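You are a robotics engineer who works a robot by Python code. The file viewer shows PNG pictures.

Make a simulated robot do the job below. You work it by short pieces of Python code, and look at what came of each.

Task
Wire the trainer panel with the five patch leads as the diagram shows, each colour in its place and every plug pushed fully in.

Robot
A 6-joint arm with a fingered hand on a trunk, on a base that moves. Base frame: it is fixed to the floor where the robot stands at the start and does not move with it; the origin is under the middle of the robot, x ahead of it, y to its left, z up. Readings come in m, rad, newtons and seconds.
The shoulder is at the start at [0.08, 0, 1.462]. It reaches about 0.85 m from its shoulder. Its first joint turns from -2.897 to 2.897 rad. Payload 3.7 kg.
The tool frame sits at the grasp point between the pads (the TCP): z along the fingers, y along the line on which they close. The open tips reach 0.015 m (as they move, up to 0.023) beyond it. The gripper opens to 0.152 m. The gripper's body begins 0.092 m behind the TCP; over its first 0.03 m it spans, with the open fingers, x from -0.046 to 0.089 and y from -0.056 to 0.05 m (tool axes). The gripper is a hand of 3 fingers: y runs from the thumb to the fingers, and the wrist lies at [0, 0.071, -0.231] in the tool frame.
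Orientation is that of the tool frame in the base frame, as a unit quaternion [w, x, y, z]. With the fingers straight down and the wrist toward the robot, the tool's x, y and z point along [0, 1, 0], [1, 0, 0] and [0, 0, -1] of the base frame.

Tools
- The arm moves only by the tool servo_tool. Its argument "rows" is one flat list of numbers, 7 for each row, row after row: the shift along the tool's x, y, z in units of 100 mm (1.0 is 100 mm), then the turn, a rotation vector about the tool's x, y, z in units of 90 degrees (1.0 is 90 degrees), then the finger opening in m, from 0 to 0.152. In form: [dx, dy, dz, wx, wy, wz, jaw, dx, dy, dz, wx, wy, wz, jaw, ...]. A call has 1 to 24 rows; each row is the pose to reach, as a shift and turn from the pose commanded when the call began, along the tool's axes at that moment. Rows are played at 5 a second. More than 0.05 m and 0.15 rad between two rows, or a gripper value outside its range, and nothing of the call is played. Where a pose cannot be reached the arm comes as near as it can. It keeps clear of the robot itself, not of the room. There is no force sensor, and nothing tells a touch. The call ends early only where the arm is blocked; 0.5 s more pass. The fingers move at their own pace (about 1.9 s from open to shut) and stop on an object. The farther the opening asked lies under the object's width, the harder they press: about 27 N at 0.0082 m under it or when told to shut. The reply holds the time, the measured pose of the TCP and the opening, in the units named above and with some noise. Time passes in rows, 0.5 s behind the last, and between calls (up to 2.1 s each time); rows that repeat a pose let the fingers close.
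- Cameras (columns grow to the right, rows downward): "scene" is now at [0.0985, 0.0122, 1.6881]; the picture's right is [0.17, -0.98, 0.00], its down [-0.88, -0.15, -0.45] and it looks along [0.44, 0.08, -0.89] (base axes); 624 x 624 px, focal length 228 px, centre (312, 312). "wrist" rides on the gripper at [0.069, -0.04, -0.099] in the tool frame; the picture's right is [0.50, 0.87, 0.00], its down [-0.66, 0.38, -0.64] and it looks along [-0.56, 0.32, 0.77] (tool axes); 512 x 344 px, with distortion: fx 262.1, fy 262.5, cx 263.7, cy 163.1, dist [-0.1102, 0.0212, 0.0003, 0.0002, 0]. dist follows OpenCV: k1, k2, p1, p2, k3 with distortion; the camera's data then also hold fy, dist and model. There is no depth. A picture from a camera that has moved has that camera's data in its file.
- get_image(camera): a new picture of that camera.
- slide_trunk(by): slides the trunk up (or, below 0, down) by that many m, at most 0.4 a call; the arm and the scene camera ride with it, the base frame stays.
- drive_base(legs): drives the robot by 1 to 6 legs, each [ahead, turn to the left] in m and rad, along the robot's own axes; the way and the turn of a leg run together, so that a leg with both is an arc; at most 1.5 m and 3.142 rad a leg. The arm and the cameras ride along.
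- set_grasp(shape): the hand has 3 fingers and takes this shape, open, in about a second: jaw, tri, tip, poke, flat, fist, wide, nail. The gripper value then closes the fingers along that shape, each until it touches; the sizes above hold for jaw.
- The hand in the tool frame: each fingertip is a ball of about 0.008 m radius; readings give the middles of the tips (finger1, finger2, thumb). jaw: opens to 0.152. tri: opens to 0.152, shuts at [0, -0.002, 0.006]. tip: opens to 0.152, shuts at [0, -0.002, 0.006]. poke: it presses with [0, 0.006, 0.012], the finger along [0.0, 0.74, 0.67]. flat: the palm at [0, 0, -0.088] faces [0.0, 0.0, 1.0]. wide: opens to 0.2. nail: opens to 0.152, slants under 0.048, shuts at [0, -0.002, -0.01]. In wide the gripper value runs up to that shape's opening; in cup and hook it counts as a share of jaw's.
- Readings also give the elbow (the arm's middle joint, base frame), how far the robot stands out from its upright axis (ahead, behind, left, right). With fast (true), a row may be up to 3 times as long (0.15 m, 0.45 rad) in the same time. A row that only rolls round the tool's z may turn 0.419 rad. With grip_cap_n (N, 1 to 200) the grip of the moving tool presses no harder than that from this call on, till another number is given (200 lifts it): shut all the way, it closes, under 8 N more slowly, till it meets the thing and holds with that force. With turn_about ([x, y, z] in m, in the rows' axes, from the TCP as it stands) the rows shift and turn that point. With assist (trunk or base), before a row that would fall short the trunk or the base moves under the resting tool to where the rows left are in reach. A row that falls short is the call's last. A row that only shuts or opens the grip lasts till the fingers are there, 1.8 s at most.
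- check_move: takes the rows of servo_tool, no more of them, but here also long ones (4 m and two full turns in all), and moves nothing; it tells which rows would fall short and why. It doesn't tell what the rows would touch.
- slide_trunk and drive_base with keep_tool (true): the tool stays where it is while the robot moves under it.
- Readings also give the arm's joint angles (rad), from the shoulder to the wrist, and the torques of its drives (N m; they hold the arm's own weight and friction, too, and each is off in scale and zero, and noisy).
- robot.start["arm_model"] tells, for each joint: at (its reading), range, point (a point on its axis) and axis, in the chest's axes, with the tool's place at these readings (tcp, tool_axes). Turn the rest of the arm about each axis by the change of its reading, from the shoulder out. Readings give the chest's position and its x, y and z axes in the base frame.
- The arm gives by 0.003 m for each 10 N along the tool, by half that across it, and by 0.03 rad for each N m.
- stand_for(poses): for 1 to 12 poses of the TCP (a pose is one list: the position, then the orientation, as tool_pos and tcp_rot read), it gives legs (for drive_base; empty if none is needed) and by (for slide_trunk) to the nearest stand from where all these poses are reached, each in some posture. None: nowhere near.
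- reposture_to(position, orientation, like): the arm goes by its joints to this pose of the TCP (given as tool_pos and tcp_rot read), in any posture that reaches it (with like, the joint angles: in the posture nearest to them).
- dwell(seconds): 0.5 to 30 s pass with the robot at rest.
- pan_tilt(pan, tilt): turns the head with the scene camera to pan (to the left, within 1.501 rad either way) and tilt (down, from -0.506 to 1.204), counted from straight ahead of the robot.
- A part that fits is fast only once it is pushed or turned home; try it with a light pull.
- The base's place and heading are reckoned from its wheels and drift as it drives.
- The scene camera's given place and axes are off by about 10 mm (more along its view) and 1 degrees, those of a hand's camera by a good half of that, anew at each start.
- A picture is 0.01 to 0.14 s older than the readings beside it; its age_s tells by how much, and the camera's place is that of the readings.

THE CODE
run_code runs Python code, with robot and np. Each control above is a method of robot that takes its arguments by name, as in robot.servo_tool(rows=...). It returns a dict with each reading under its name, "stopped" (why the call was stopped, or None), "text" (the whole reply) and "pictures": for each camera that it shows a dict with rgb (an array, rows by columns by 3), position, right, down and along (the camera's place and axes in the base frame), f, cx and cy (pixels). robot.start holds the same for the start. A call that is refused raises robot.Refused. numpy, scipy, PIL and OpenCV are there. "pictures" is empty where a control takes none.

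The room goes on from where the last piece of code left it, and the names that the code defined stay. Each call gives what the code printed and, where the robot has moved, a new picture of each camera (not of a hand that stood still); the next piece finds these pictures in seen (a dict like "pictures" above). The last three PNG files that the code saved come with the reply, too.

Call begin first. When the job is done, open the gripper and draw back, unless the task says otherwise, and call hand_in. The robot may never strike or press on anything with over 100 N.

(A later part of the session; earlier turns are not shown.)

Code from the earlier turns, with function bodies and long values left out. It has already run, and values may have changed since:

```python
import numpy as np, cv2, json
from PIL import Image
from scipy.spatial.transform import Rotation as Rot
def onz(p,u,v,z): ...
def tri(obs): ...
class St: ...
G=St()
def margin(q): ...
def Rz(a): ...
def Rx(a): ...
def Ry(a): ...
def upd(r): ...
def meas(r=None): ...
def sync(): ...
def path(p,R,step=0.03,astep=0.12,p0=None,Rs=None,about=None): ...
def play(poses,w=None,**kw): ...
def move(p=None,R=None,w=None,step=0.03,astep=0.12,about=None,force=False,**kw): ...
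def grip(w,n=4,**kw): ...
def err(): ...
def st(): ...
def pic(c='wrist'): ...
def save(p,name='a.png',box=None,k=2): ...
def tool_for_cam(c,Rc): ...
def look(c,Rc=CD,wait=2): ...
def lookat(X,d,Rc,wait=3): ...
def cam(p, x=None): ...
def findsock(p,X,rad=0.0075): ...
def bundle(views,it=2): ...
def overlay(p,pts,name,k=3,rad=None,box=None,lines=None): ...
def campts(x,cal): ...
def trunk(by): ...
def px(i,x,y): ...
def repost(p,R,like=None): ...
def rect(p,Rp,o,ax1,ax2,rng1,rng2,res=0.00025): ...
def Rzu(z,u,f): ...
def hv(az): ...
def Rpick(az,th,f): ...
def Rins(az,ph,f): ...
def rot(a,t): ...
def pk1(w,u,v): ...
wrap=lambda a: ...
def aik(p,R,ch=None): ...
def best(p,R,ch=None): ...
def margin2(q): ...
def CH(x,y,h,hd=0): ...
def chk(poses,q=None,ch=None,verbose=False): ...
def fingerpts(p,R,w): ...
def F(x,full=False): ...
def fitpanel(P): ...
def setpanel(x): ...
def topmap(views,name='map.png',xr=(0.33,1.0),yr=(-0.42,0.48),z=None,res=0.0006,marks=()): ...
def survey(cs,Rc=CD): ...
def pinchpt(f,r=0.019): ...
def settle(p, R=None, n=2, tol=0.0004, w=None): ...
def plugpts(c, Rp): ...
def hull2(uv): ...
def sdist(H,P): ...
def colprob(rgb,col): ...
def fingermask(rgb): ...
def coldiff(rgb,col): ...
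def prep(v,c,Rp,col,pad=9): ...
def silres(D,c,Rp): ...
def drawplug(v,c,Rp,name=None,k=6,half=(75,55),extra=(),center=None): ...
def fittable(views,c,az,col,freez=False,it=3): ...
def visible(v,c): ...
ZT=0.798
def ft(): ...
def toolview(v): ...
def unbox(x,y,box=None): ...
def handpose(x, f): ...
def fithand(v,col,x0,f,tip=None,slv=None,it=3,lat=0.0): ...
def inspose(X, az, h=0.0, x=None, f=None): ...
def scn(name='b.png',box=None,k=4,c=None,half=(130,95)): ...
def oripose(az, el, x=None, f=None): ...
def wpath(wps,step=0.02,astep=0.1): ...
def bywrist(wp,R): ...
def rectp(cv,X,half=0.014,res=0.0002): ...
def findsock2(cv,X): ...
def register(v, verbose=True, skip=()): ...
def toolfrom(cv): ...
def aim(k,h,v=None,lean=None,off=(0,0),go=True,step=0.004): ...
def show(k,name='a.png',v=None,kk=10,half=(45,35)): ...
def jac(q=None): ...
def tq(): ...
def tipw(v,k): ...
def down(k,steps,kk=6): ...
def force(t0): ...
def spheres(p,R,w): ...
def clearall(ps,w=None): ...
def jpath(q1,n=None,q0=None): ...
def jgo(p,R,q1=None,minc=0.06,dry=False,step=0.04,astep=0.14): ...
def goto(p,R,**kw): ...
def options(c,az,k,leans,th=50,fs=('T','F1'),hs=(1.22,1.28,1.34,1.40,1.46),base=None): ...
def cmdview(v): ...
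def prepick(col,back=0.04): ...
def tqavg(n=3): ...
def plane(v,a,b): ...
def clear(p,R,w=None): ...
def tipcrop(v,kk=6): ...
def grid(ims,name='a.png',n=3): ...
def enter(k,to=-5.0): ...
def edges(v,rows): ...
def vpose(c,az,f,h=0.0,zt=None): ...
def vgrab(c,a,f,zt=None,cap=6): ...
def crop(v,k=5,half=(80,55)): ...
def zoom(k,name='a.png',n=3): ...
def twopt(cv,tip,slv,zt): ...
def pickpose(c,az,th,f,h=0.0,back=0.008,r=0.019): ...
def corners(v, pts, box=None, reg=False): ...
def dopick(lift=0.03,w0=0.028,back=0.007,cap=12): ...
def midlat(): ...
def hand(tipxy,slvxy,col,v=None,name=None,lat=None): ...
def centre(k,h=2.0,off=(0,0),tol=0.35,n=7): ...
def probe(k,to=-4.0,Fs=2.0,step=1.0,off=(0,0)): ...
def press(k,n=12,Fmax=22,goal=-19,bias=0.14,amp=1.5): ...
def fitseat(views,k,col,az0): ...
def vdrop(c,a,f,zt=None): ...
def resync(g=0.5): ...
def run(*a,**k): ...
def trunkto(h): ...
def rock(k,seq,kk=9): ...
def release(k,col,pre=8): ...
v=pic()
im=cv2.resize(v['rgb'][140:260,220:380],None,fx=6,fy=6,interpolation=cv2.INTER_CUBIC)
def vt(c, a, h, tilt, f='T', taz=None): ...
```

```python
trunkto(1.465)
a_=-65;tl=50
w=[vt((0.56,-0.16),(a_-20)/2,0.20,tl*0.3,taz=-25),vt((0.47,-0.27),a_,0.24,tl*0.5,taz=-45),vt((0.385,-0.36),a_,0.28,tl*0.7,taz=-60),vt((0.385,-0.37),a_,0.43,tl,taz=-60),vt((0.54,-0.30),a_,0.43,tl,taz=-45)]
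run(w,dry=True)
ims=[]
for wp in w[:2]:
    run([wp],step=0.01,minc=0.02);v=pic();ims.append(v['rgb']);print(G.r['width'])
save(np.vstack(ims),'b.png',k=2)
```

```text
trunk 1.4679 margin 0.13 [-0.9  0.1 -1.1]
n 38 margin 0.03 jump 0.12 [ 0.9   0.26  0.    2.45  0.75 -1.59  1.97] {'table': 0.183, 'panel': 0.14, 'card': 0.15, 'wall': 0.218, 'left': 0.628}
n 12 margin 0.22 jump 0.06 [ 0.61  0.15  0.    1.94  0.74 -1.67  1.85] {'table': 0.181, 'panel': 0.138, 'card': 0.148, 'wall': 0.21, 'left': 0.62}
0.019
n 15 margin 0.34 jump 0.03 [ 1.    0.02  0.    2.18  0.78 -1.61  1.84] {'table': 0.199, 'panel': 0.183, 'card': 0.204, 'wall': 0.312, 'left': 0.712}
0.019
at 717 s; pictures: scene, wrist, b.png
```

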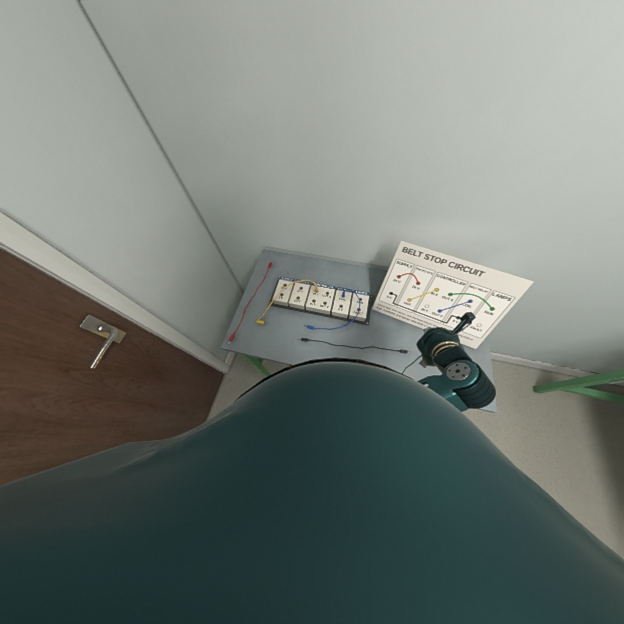

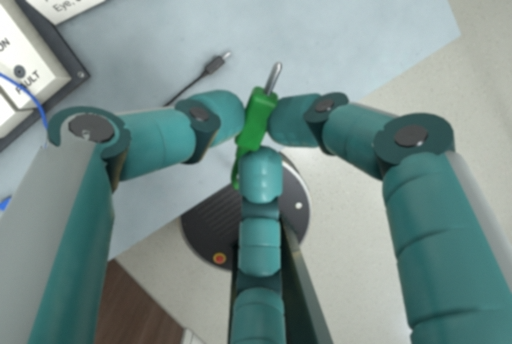

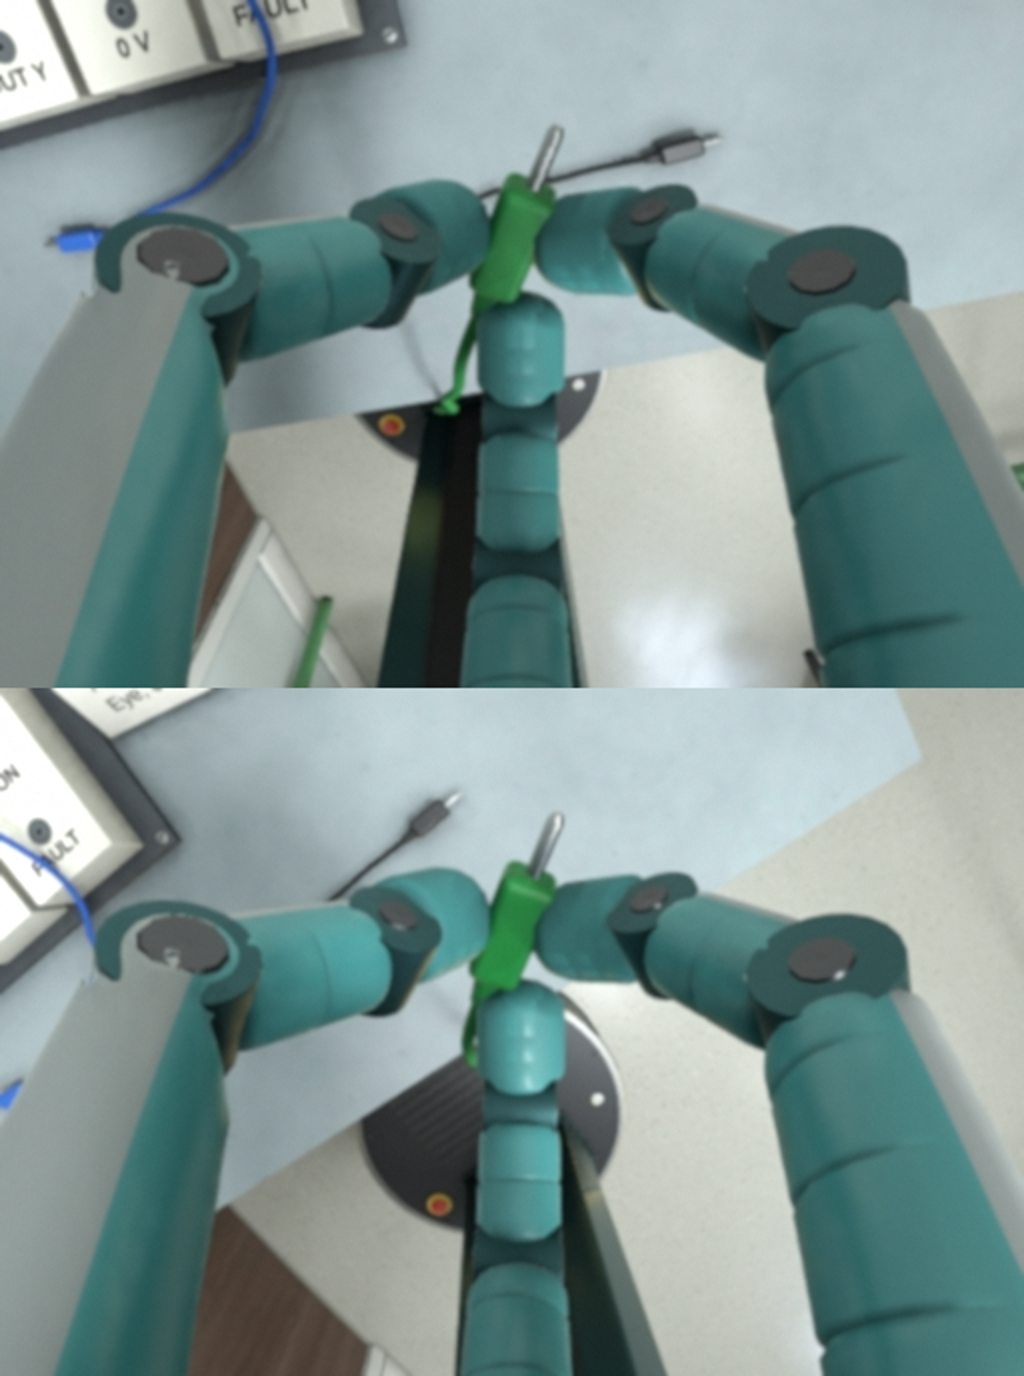

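```python
w=[vt((0.365,-0.375),a_,0.28,tl*0.7,taz=-60),vt((0.365,-0.39),a_,0.43,tl,taz=-60),vt((0.54,-0.30),a_,0.43,tl,taz=-45)]
run(w,dry=True)
ims=[]
for wp in w:
    run([wp],step=0.01,minc=0.02);upd(robot.dwell(seconds=1.0));v=pic();ims.append(v['rgb']);print(G.r['width'])
save(np.vstack(ims),'b.png',k=2)
```

```text
n 26 margin 0.06 jump 0.06 [ 0.9   0.26  0.    2.45  0.75 -1.59  1.97] {'table': 0.238, 'panel': 0.311, 'card': 0.279, 'wall': 0.378, 'left': 0.755}
n 16 margin 0.21 jump 0.03 [ 1.41  0.1   0.    2.19  0.91 -1.8   1.52] {'table': 0.235, 'panel': 0.302, 'card': 0.274, 'wall': 0.426, 'left': 0.782}
0.019
n 15 margin 0.09 jump 0.03 [ 1.48  0.31  0.    2.47  1.09 -1.89  1.76] {'table': 0.281, 'panel': 0.431, 'card': 0.357, 'wall': 0.526, 'left': 0.811}
0.019
n 20 margin 0.06 jump 0.03 [ 0.9   0.26  0.    2.45  0.75 -1.59  1.97] {'table': 0.416, 'panel': 0.43, 'card': 0.331, 'wall': 0.378, 'left': 0.755}
0.019
at 734 s; pictures: scene, wrist
```

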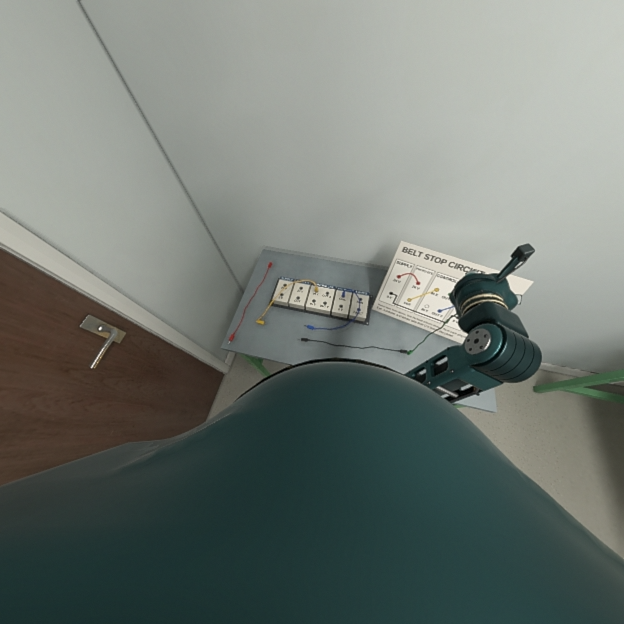

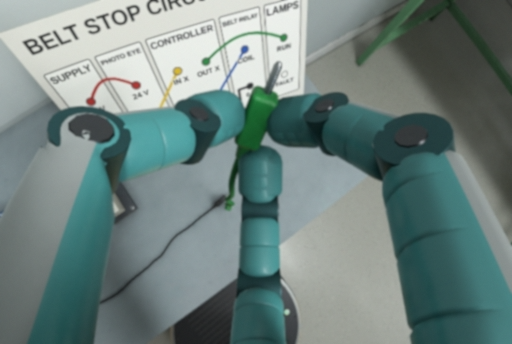

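```python
s=seen['scene'];wv=seen['wrist']
im=cv2.resize(s['rgb'][290:380,380:470],None,fx=8,fy=8,interpolation=cv2.INTER_CUBIC);Image.fromarray(np.clip(im*1.3,0,255).astype(np.uint8)).save('a.png')
print(G.p)
for a2 in (-65,-45,-25,0):
  for tl2 in (50,65):
    w=[vt((0.61,-0.1),(a2-65)/2,0.43,tl2,taz=-30),vt((0.61,0.1),a2,0.43,tl2,taz=-15),vt((0.555,0.25),a2,0.43,tl2,taz=0),vt((0.555,0.25),a2,0.38,tl2,taz=0),vt((0.555,0.17),a2,0.34,tl2,taz=-10),vt((0.56,0.05),-45,0.26,35,taz=-20),vt((0.565,-0.07),-65,0.15,15,taz=-40),vt((0.57,-0.16),-75,0.04,0)]
    print(a2,tl2,end=' ');run(w,dry=True)
```

```text
[ 0.5298 -0.2957  1.241 ]
-65 50 n 62 margin -0.13 jump 6.23 [ 0.52  0.21  0.    1.29  0.55 -1.03  2.19] {'table': 0.04, 'panel': 0.06, 'card': 0.094, 'wall': 0.289, 'left': 0.309}
-65 65 n 62 margin -0.11 jump 6.21 [ 0.52  0.21  0.    1.29  0.55 -1.03  2.19] {'table': 0.04, 'panel': 0.06, 'card': 0.094, 'wall': 0.289, 'left': 0.309}
-45 50 n 62 margin -0.06 jump 0.11 [ 0.52  0.21  0.    1.29  0.55 -1.03  2.19] {'table': 0.04, 'panel': 0.06, 'card': 0.094, 'wall': 0.289, 'left': 0.303}
-45 65 n 62 margin -0.14 jump 6.27 [ 0.52  0.21  0.    1.29  0.55 -1.03  2.19] {'table': 0.04, 'panel': 0.06, 'card': 0.094, 'wall': 0.289, 'left': 0.303}
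-25 50 n 62 margin -0.05 jump 0.11 [ 0.52  0.21  0.    1.29  0.55 -1.03  2.19] {'table': 0.04, 'panel': 0.06, 'card': 0.094, 'wall': 0.289, 'left': 0.294}
-25 65 n 62 margin -0.04 jump 0.11 [ 0.52  0.21  0.    1.29  0.55 -1.03  2.19] {'table': 0.04, 'panel': 0.06, 'card': 0.094, 'wall': 0.289, 'left': 0.294}
0 50 n 62 margin -0.03 jump 0.11 [ 0.52  0.21  0.    1.29  0.55 -1.03  2.19] {'table': 0.04, 'panel': 0.06, 'card': 0.094, 'wall': 0.289, 'left': 0.287}
0 65 n 63 margin -0.06 jump 0.11 [ 0.52  0.21  0.    1.29  0.55 -1.03  2.19] {'table': 0.04, 'panel': 0.06, 'card': 0.094, 'wall': 0.289, 'left': 0.287}
at 734 s; pictures: a.png
```

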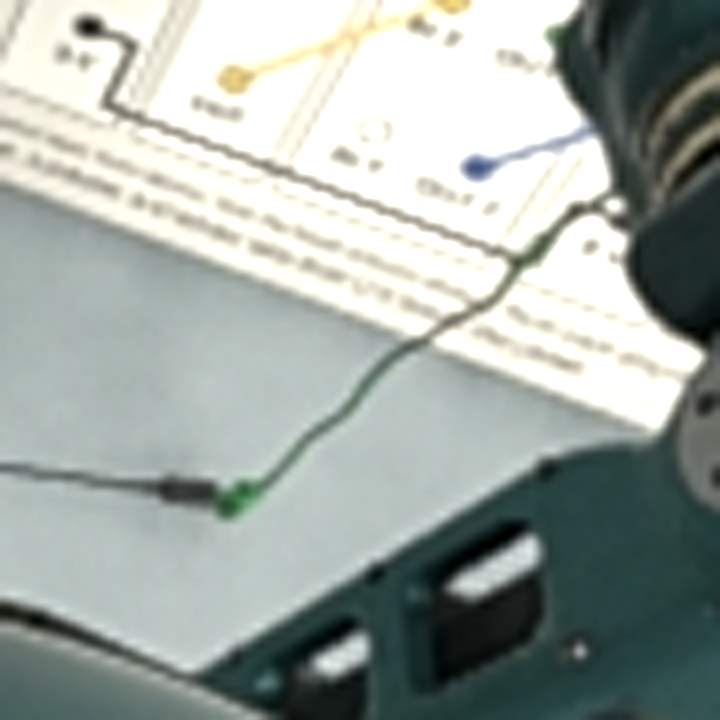

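```python
X,e=tri([(s,409,352.5),(cam(wv),229,206)]);print(X.round(3),np.round(e,3))
for a2 in (-45,-25,0):
  for tl2 in (50,60):
   for xm in (0.64,0.67):
    w=[vt((0.56,-0.3),-65,0.50,55,taz=-45),vt((xm,-0.12),(a2-65)/2,0.50,tl2,taz=-30),vt((xm,0.1),a2,0.50,tl2,taz=-10),vt((0.565,0.25),a2,0.47,tl2,taz=10),vt((0.565,0.25),a2,0.39,tl2,taz=10),vt((0.565,0.17),a2,0.34,tl2-10,taz=0),vt((0.565,0.05),-45,0.26,30,taz=-20),vt((0.565,-0.07),-65,0.15,15,taz=-40),vt((0.57,-0.16),-75,0.04,0)]
    ps=wpath(w,0.02,0.1);q=np.array(G.r['joint angles']);ms=[]
    for p_,R_ in ps:
        e,m,j,q=chk([(p_,R_)],q);ms.append(m)
    i=int(np.argmin(ms));print(a2,tl2,xm,round(min(ms),2),ps[i][0].round(2),chk(ps[:i+1])[3].round(2))
```

```text
[ 0.506 -0.281  0.895] [0.014 0.014]
-45 50 0.64 -0.03 [ 0.63 -0.    1.31] [-0.03  0.45  0.    2.6   0.24 -1.73  2.37]
-45 50 0.67 0.0 [0.57 0.22 1.29] [-0.68  0.3   0.    2.56 -0.15 -1.41  2.68]
-45 60 0.64 -0.07 [0.63 0.   1.31] [-0.07  0.27  0.    2.63  0.19 -1.44  2.25]
-45 60 0.67 0.01 [0.58 0.2  1.29] [-0.66  0.15  0.    2.55 -0.17 -1.11  2.61]
-25 50 0.64 -0.02 [0.58 0.2  1.29] [-0.54  0.38  0.    2.59  0.14 -1.67  2.35]
-25 50 0.67 -0.01 [0.55 0.24 1.28] [-0.7   0.31  0.    2.57  0.05 -1.52  2.43]
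-25 60 0.64 -0.06 [ 0.63 -0.    1.31] [-0.02  0.34  0.    2.63  0.33 -1.64  2.04]
-25 60 0.67 -0.01 [0.57 0.21 1.28] [-0.63  0.19  0.    2.58  0.07 -1.3   2.28]
0 50 0.64 -0.13 [0.63 0.1  1.31] [-0.21  0.62  0.    2.47  0.48 -2.14  1.93]
0 50 0.67 -0.05 [0.66 0.1  1.31] [-0.19  0.65  0.    2.35  0.48 -2.06  1.88]
0 60 0.64 -0.04 [ 0.63 -0.02  1.31] [ 0.06  0.42  0.    2.61  0.46 -1.89  1.83]
0 60 0.67 -0.02 [0.55 0.24 1.28] [-0.66  0.25  0.    2.59  0.23 -1.56  1.97]
at 734 s; pictures: none, as the robot has not moved
```

```python
a2=-40;tl2=52
w=[vt((0.57,-0.3),-65,0.50,55,taz=-45),vt((0.68,-0.12),-50,0.50,tl2,taz=-30),vt((0.68,0.1),a2,0.50,tl2,taz=-10),vt((0.61,0.23),a2,0.47,tl2,taz=10),vt((0.575,0.235),a2,0.435,tl2,taz=10)]
run(w,step=0.014,minc=0.05);upd(robot.dwell(seconds=2.0));print(G.r['width'])
s=scn('a.png',c=np.array([0.55,0.2,0.85]),half=(70,55),k=7);wv=pic();save(wv['rgb'],'b.png',k=2)
```

```text
n 52 margin 0.05 jump 0.04 [-0.7   0.11  0.    2.52 -0.1  -1.14  2.66] {'table': 0.42, 'panel': 0.386, 'card': 0.328, 'wall': 0.246, 'left': 0.326}
0.019
at 751 s; pictures: scene, wrist, a.png, b.png
```

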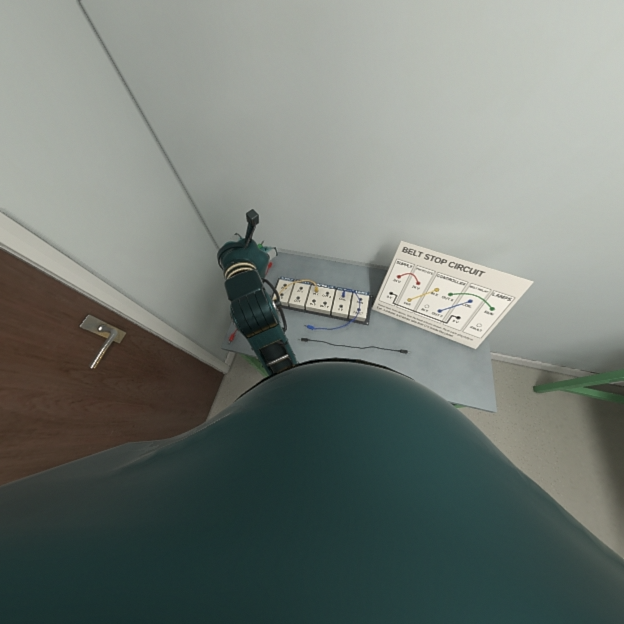

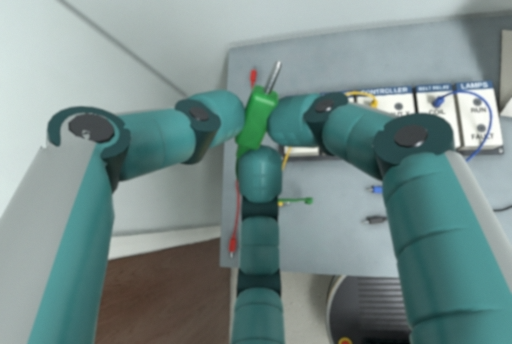

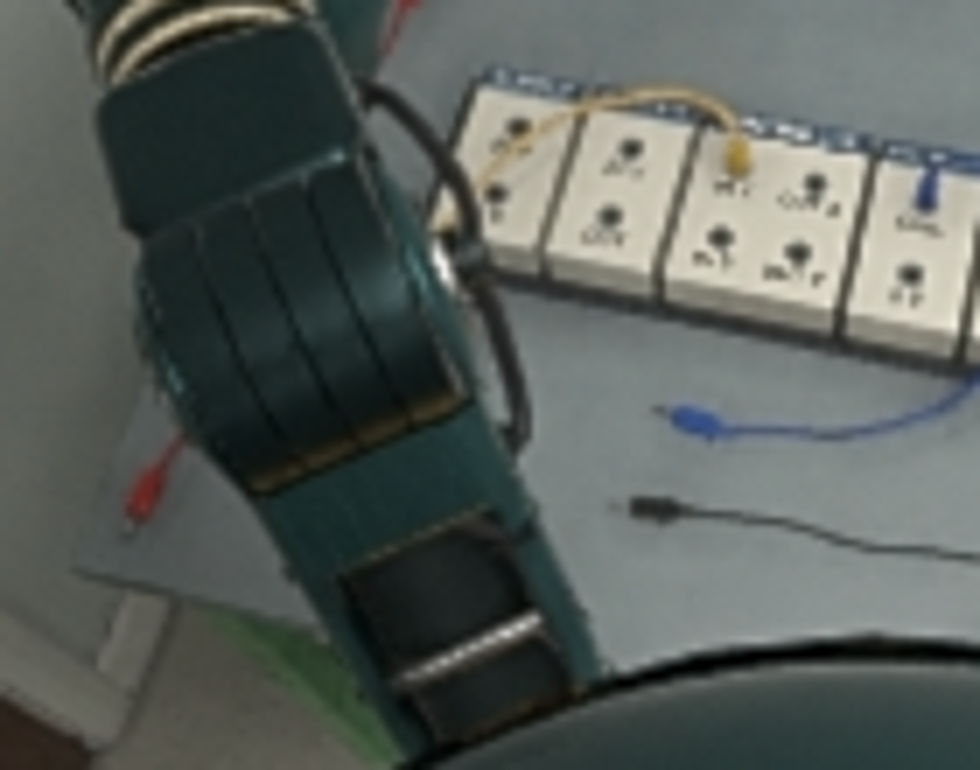

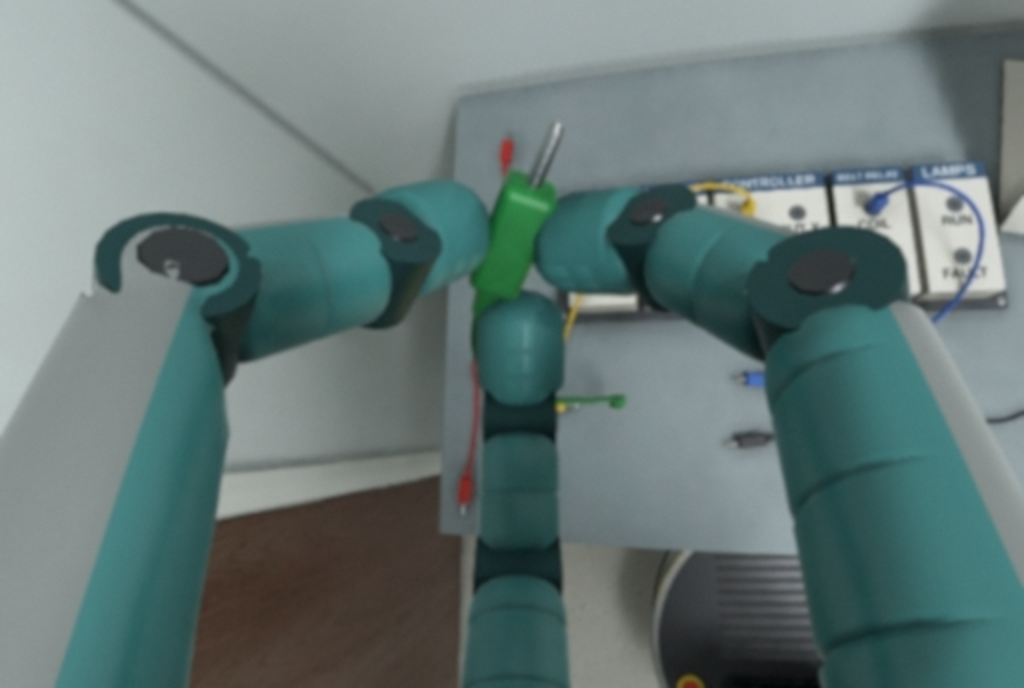

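```python
for z in (0.80,0.84,0.88): print(onz(cam(wv),309,201,z).round(3))
def gcrop(v,c,half=(70,45),k=6): return drawplug(v,None,None,k=k,half=half,center=np.array(c))
ims=[]
for (cx,cy,h) in [(0.572,0.225,0.415),(0.572,0.215,0.398),(0.572,0.195,0.385),(0.572,0.165,0.37)]:
    run([vt((cx,cy),a2,h,tl2,taz=10)],step=0.006,minc=0.05);grip(G.w,2);v=pic();ims.append(gcrop(v,[0.55,0.24,0.81]))
save(np.vstack([np.hstack(ims[:2]),np.hstack(ims[2:])]),'a.png',k=1)
```

```text
[0.556 0.253 0.8  ]
[0.554 0.249 0.84 ]
[0.553 0.245 0.88 ]
n 4 margin 0.05 jump 0.02 [-0.67  0.03  0.    2.51 -0.08 -1.05  2.65] {'table': 0.4, 'panel': 0.367, 'card': 0.493, 'wall': 0.355, 'left': 0.329}
n 4 margin 0.06 jump 0.02 [-0.63 -0.03  0.    2.49 -0.04 -0.97  2.63] {'table': 0.383, 'panel': 0.35, 'card': 0.475, 'wall': 0.357, 'left': 0.338}
n 4 margin 0.08 jump 0.03 [-0.56 -0.09  0.    2.49  0.06 -0.91  2.57] {'table': 0.37, 'panel': 0.338, 'card': 0.453, 'wall': 0.357, 'left': 0.351}
n 6 margin 0.07 jump 0.03 [-0.42 -0.17  0.    2.49  0.24 -0.85  2.43] {'table': 0.355, 'panel': 0.323, 'card': 0.422, 'wall': 0.357, 'left': 0.37}
at 763 s; pictures: scene, wrist, a.png
```

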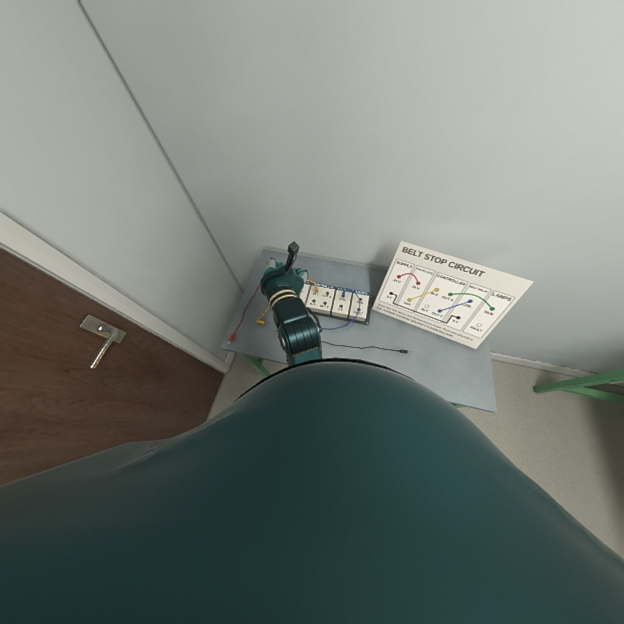

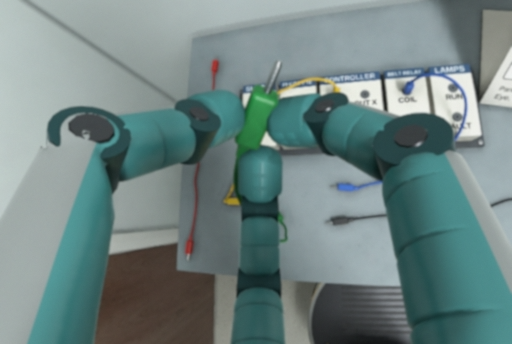

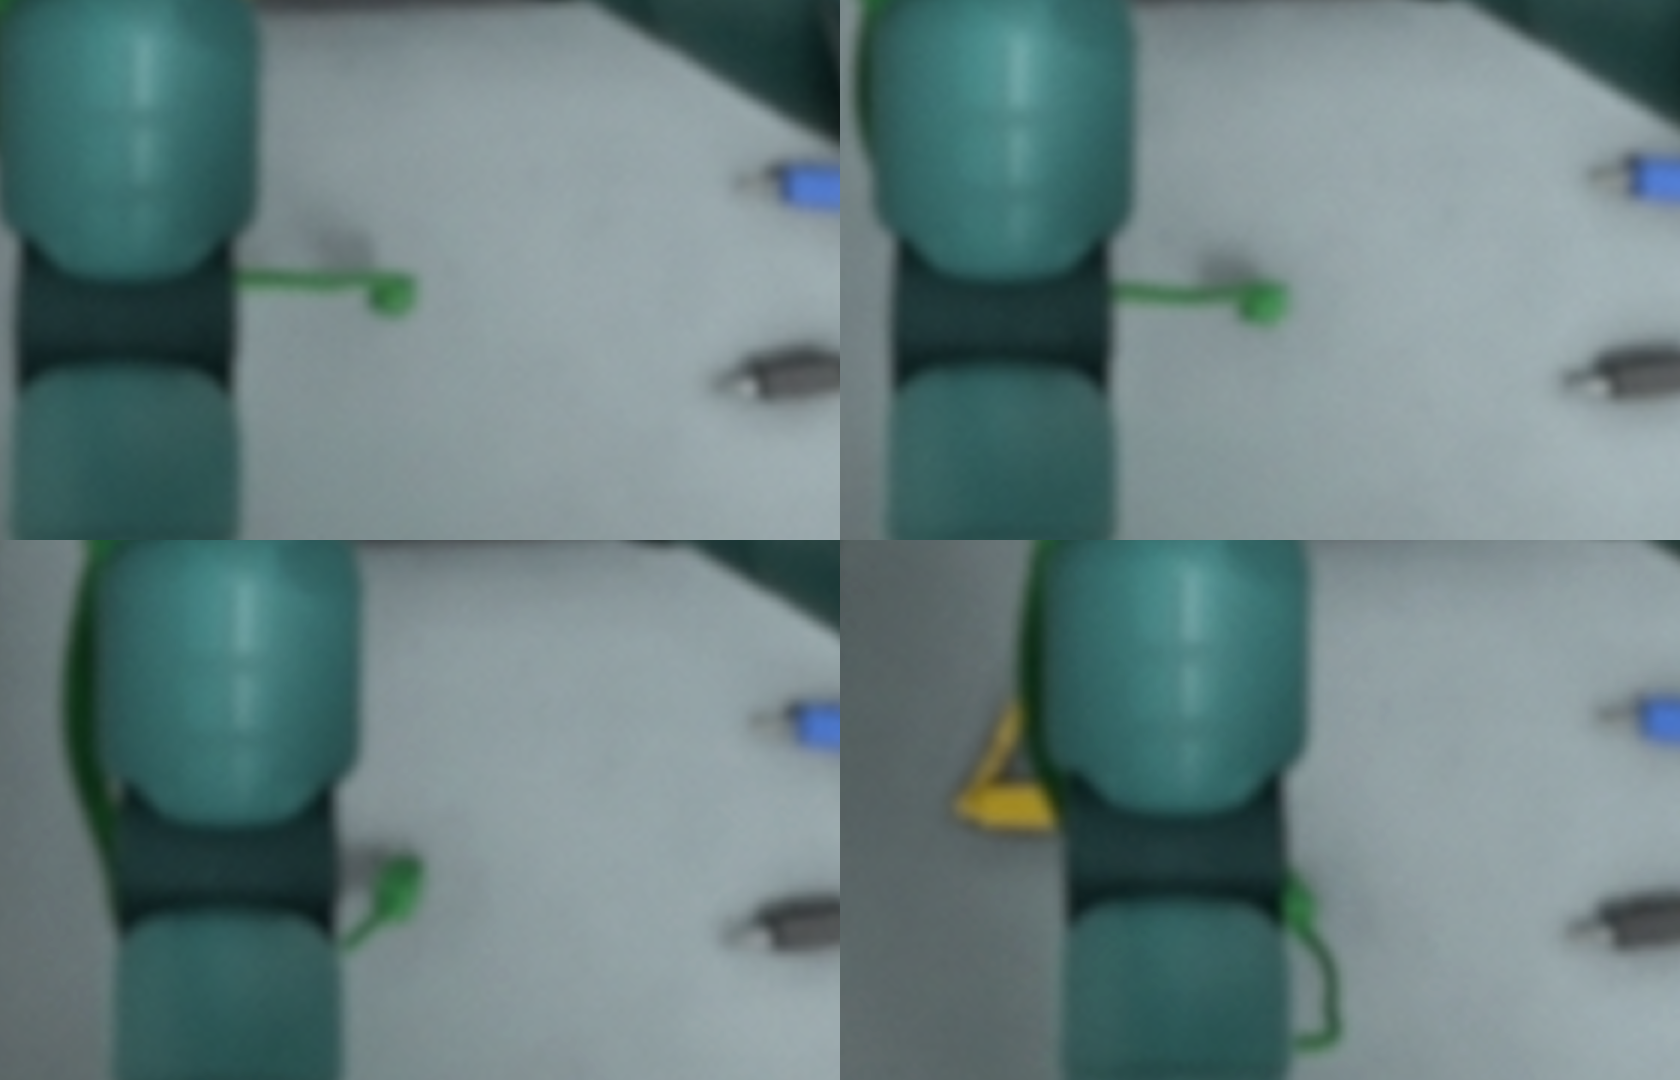

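```python
ims=[]
for (cx,cy,h,aa,tt,tz) in [(0.58,0.07,0.37,-40,48,0),(0.58,-0.01,0.32,-45,38,-15),(0.577,-0.08,0.245,-55,25,-30)]:
    run([vt((cx,cy),aa,h,tt,taz=tz)],step=0.008,minc=0.05);grip(G.w,2);v=pic();ims.append(gcrop(v,[0.55,0.2,0.81],half=(90,45),k=5))
save(np.vstack(ims),'a.png',k=1);s=scn('b.png',c=np.array([0.55,0.15,0.85]),half=(70,55),k=7)
```

```text
n 12 margin -0.0 jump 0.03 [-0.07 -0.14  0.    2.57  0.49 -1.14  2.2 ] {'table': 0.355, 'panel': 0.321, 'card': 0.359, 'wall': 0.349, 'left': 0.403}
Traceback (most recent call last):
  File "code122", line 4, in <module>
    run([vt((cx,cy),aa,h,tt,taz=tz)],step=0.008,minc=0.05);grip(G.w,2);v=pic();ims.append(gcrop(v,[0.55,0.2,0.81],half=(90,45),k=5))
    ~~~^^^^^^^^^^^^^^^^^^^^^^^^^^^^^^^^^^^^^^^^^^^^^^^^^^^
  File "code95", line 6, in run
    r=_run(*a,**k)
  File "code55", line 41, in run
    if e or j>0.8 or min(cl.values())<minc: raise Exception('path fails')
                                            ^^^^^^^^^^^^^^^^^^^^^^^^^^^^^
Exception: path fails
at 763 s; pictures: none, as the robot has not moved
```

```python
ims=[]
for (cx,cy,h,aa,tt,tz) in [(0.597,0.08,0.37,-40,46,0),(0.59,-0.01,0.32,-45,36,-15),(0.58,-0.08,0.245,-55,25,-30)]:
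    run([vt((cx,cy),aa,h,tt,taz=tz)],step=0.008,minc=0.05);grip(G.w,2);v=pic();ims.append(gcrop(v,[0.55,0.2,0.81],half=(90,45),k=5))
save(np.vstack(ims),'a.png',k=1);s=scn('b.png',c=np.array([0.55,0.15,0.85]),half=(70,55),k=7)
```

```text
n 11 margin 0.04 jump 0.03 [-0.11 -0.05  0.    2.52  0.44 -1.19  2.26] {'table': 0.355, 'panel': 0.318, 'card': 0.354, 'wall': 0.331, 'left': 0.403}
n 13 margin 0.05 jump 0.02 [ 0.12 -0.03  0.    2.44  0.48 -1.37  2.2 ] {'table': 0.309, 'panel': 0.273, 'card': 0.281, 'wall': 0.327, 'left': 0.478}
n 13 margin 0.13 jump 0.02 [ 0.28 -0.01  0.    2.23  0.45 -1.37  2.21] {'table': 0.238, 'panel': 0.206, 'card': 0.224, 'wall': 0.31, 'left': 0.555}
at 773 s; pictures: scene, wrist, a.png, b.png
```

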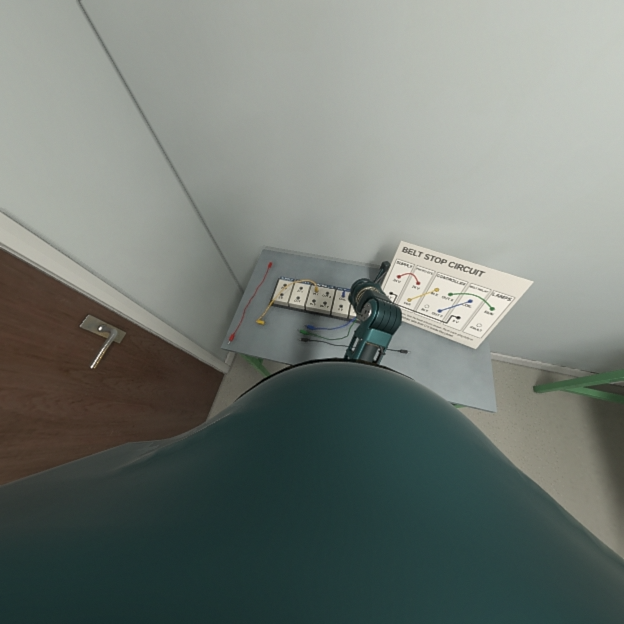

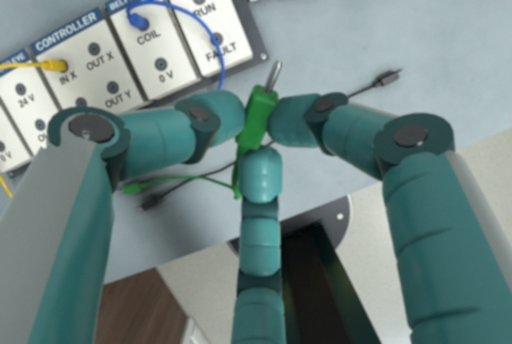

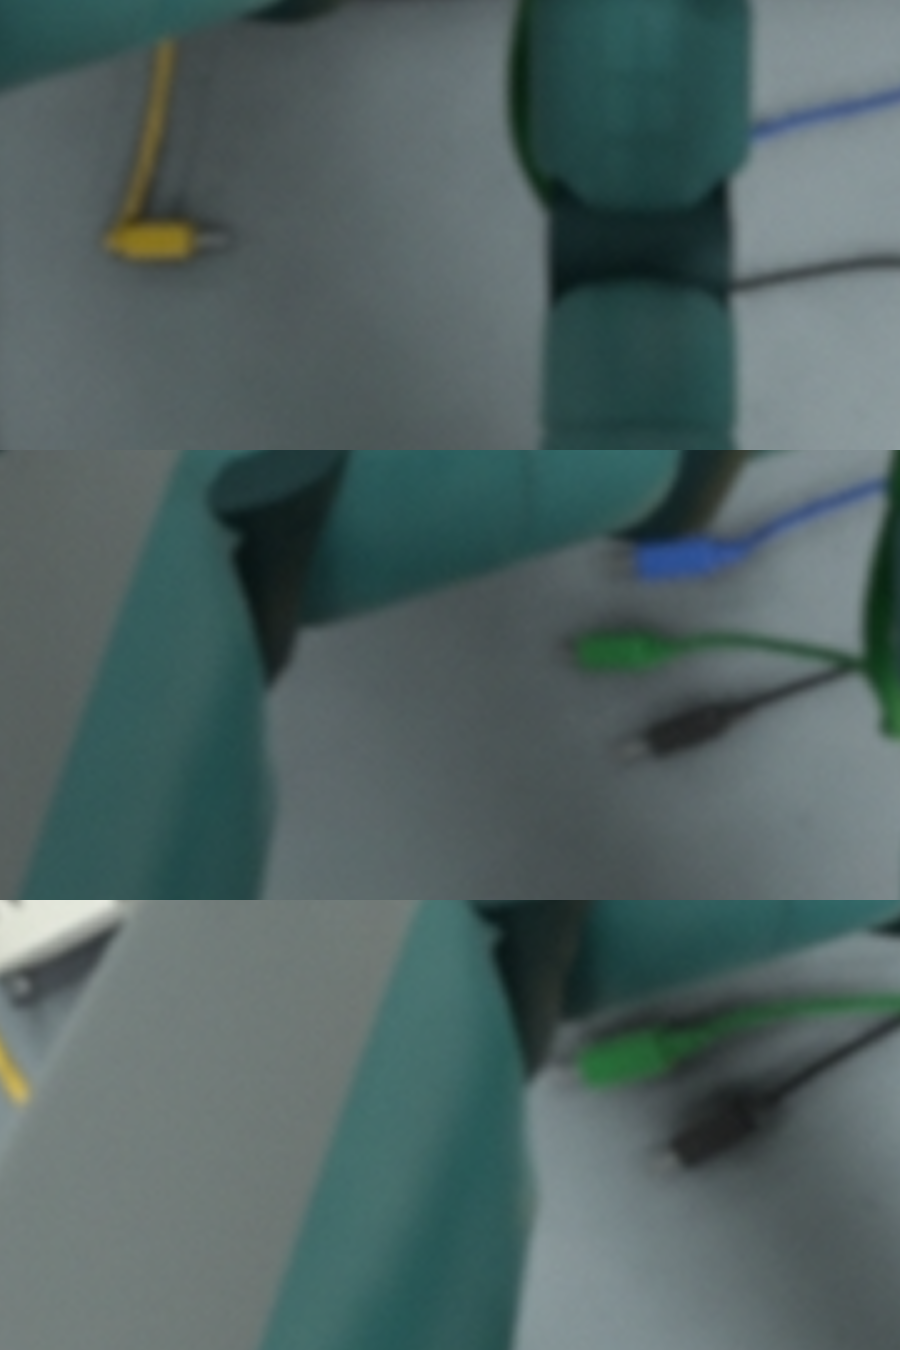

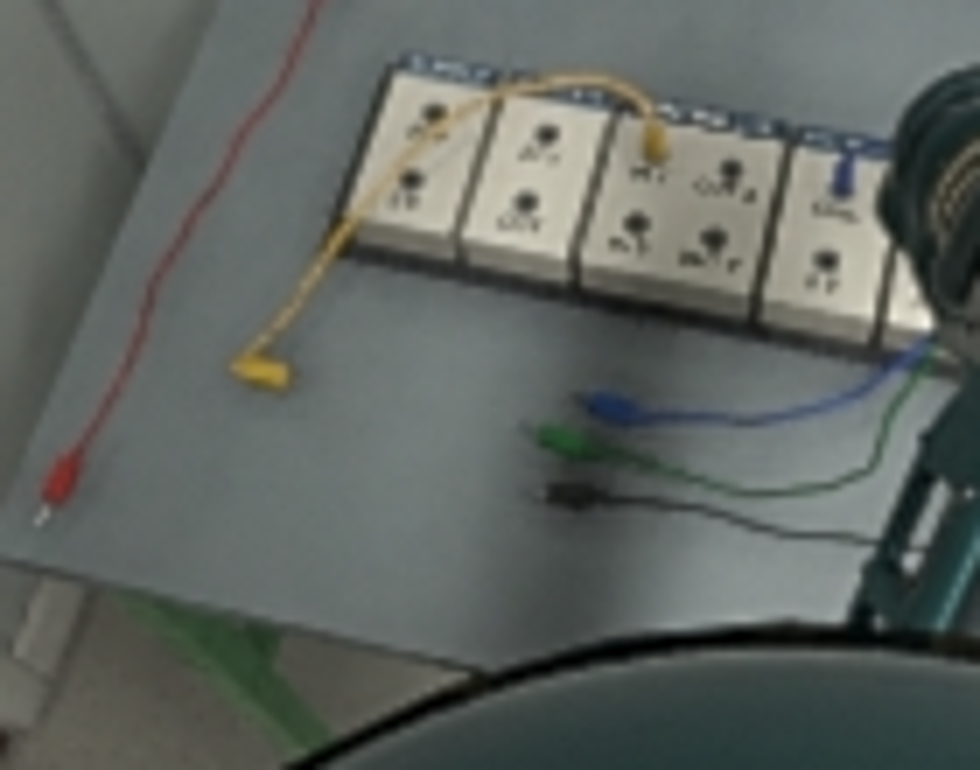

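```python
w=[vt((0.59,0.0),-45,0.315,36,taz=-15),vt((0.605,0.10),-40,0.385,46,taz=0),vt((0.615,0.13),-40,0.45,50,taz=0),vt((0.58,0.24),-40,0.45,52,taz=10),vt((0.548,0.268),-40,0.425,52,taz=10)]
run(w,step=0.009,minc=0.05);upd(robot.dwell(seconds=2.5));wv=pic();print(G.r['width'])
save(gcrop(wv,[0.53,0.25,0.81],half=(100,60),k=5),'a.png',k=1);print(G.lastbox)
```

```text
n 53 margin -0.01 jump 0.04 [-0.88  0.09  0.    2.48 -0.31 -1.11  2.77] {'table': 0.243, 'panel': 0.211, 'card': 0.229, 'wall': 0.312, 'left': 0.293}
Traceback (most recent call last):
  File "code124", line 3, in <module>
    run(w,step=0.009,minc=0.05);upd(robot.dwell(seconds=2.5));wv=pic();print(G.r['width'])
    ~~~^^^^^^^^^^^^^^^^^^^^^^^^
  File "code95", line 6, in run
    r=_run(*a,**k)
  File "code55", line 41, in run
    if e or j>0.8 or min(cl.values())<minc: raise Exception('path fails')
                                            ^^^^^^^^^^^^^^^^^^^^^^^^^^^^^
Exception: path fails
at 773 s; pictures: none, as the robot has not moved
```

```python
w=[vt((0.595,0.0),-45,0.315,36,taz=-15),vt((0.62,0.10),-40,0.385,46,taz=0),vt((0.635,0.13),-40,0.445,50,taz=0),vt((0.59,0.24),-40,0.445,52,taz=10),vt((0.548,0.268),-40,0.425,52,taz=10)]
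run(w,step=0.009,minc=0.05);upd(robot.dwell(seconds=2.5));wv=pic();print(G.r['width'])
save(gcrop(wv,[0.53,0.25,0.81],half=(100,60),k=5),'a.png',k=1);print(G.lastbox)
```

```text
n 55 margin 0.05 jump 0.03 [-0.88  0.09  0.    2.48 -0.31 -1.11  2.77] {'table': 0.243, 'panel': 0.211, 'card': 0.229, 'wall': 0.294, 'left': 0.293}
0.019
(227, 137, 5)
at 789 s; pictures: scene, wrist, a.png
```

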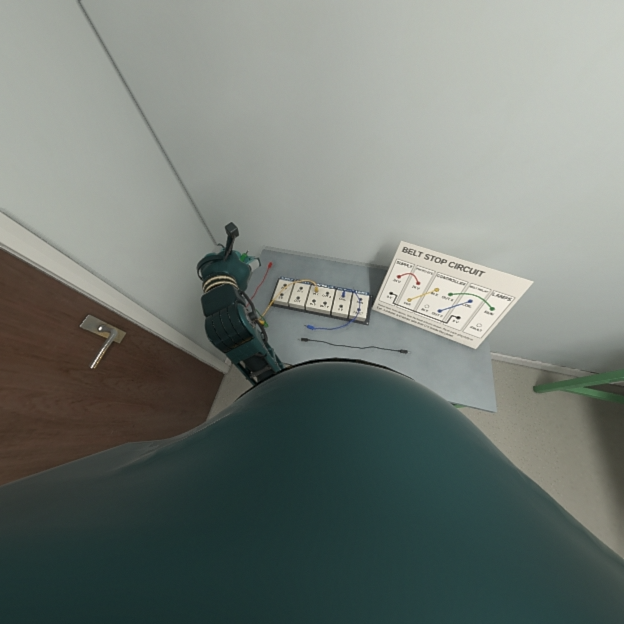

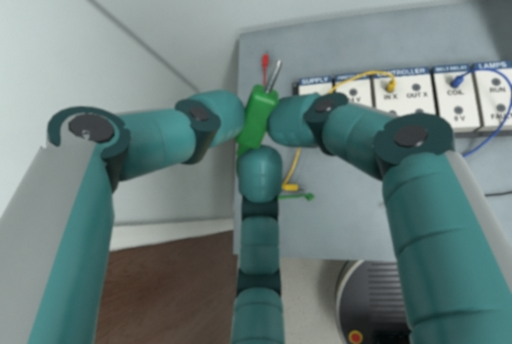

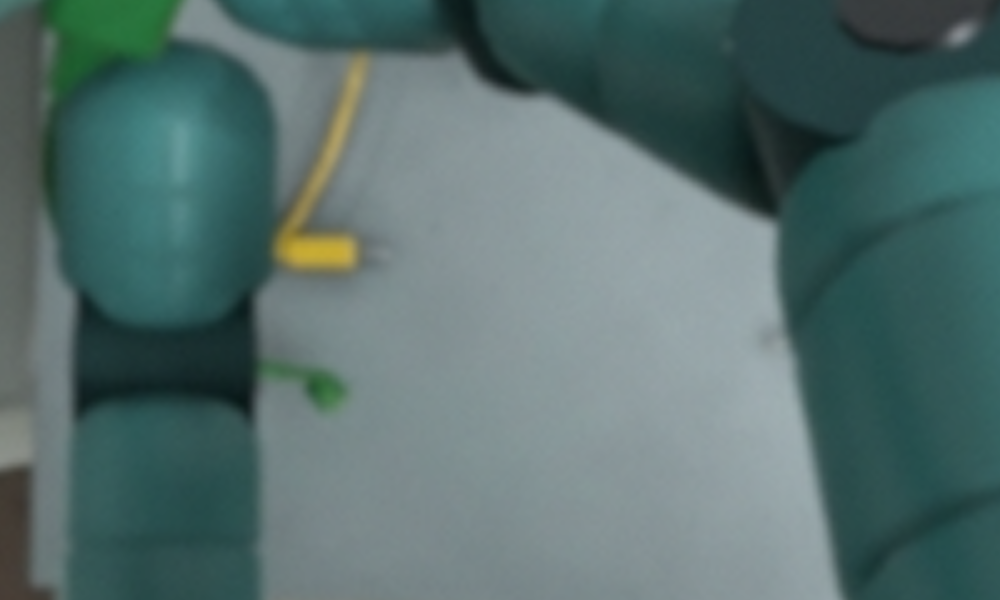

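```python
upd(robot.dwell(seconds=12));ims=[]
for (cx,cy,h,aa,tt,tz) in [(0.548,0.265,0.405,-40,52,10),(0.56,0.23,0.392,-40,52,10),(0.585,0.17,0.365,-40,48,5),(0.595,0.09,0.315,-42,40,-5),(0.58,0.015,0.245,-50,28,-20)]:
    run([vt((cx,cy),aa,h,tt,taz=tz)],step=0.007,minc=0.05);grip(G.w,2);v=pic();ims.append(gcrop(v,[0.54,0.23,0.81],half=(90,45),k=4))
ims.append(ims[-1]*0);save(np.vstack([np.hstack(ims[i:i+2]) for i in (0,2,4)]),'a.png',k=1);s=scn('b.png',c=np.array([0.55,0.15,0.85]),half=(70,55),k=7)
```

```text
n 3 margin 0.09 jump 0.03 [-0.87  0.03  0.    2.45 -0.31 -1.02  2.8 ] {'table': 0.39, 'panel': 0.365, 'card': 0.528, 'wall': 0.381, 'left': 0.294}
n 6 margin 0.09 jump 0.03 [-0.72 -0.05  0.    2.47 -0.15 -0.95  2.71] {'table': 0.377, 'panel': 0.348, 'card': 0.488, 'wall': 0.369, 'left': 0.301}
n 10 margin 0.09 jump 0.03 [-0.47 -0.07  0.    2.46  0.11 -1.    2.5 ] {'table': 0.351, 'panel': 0.316, 'card': 0.417, 'wall': 0.344, 'left': 0.337}
n 14 margin 0.11 jump 0.02 [-0.21 -0.08  0.    2.4   0.29 -1.12  2.34] {'table': 0.303, 'panel': 0.266, 'card': 0.33, 'wall': 0.332, 'left': 0.391}
n 15 margin 0.17 jump 0.01 [-0.02 -0.09  0.    2.27  0.31 -1.21  2.34] {'table': 0.237, 'panel': 0.207, 'card': 0.263, 'wall': 0.319, 'left': 0.462}
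at 820 s; pictures: scene, wrist, a.png, b.png
```

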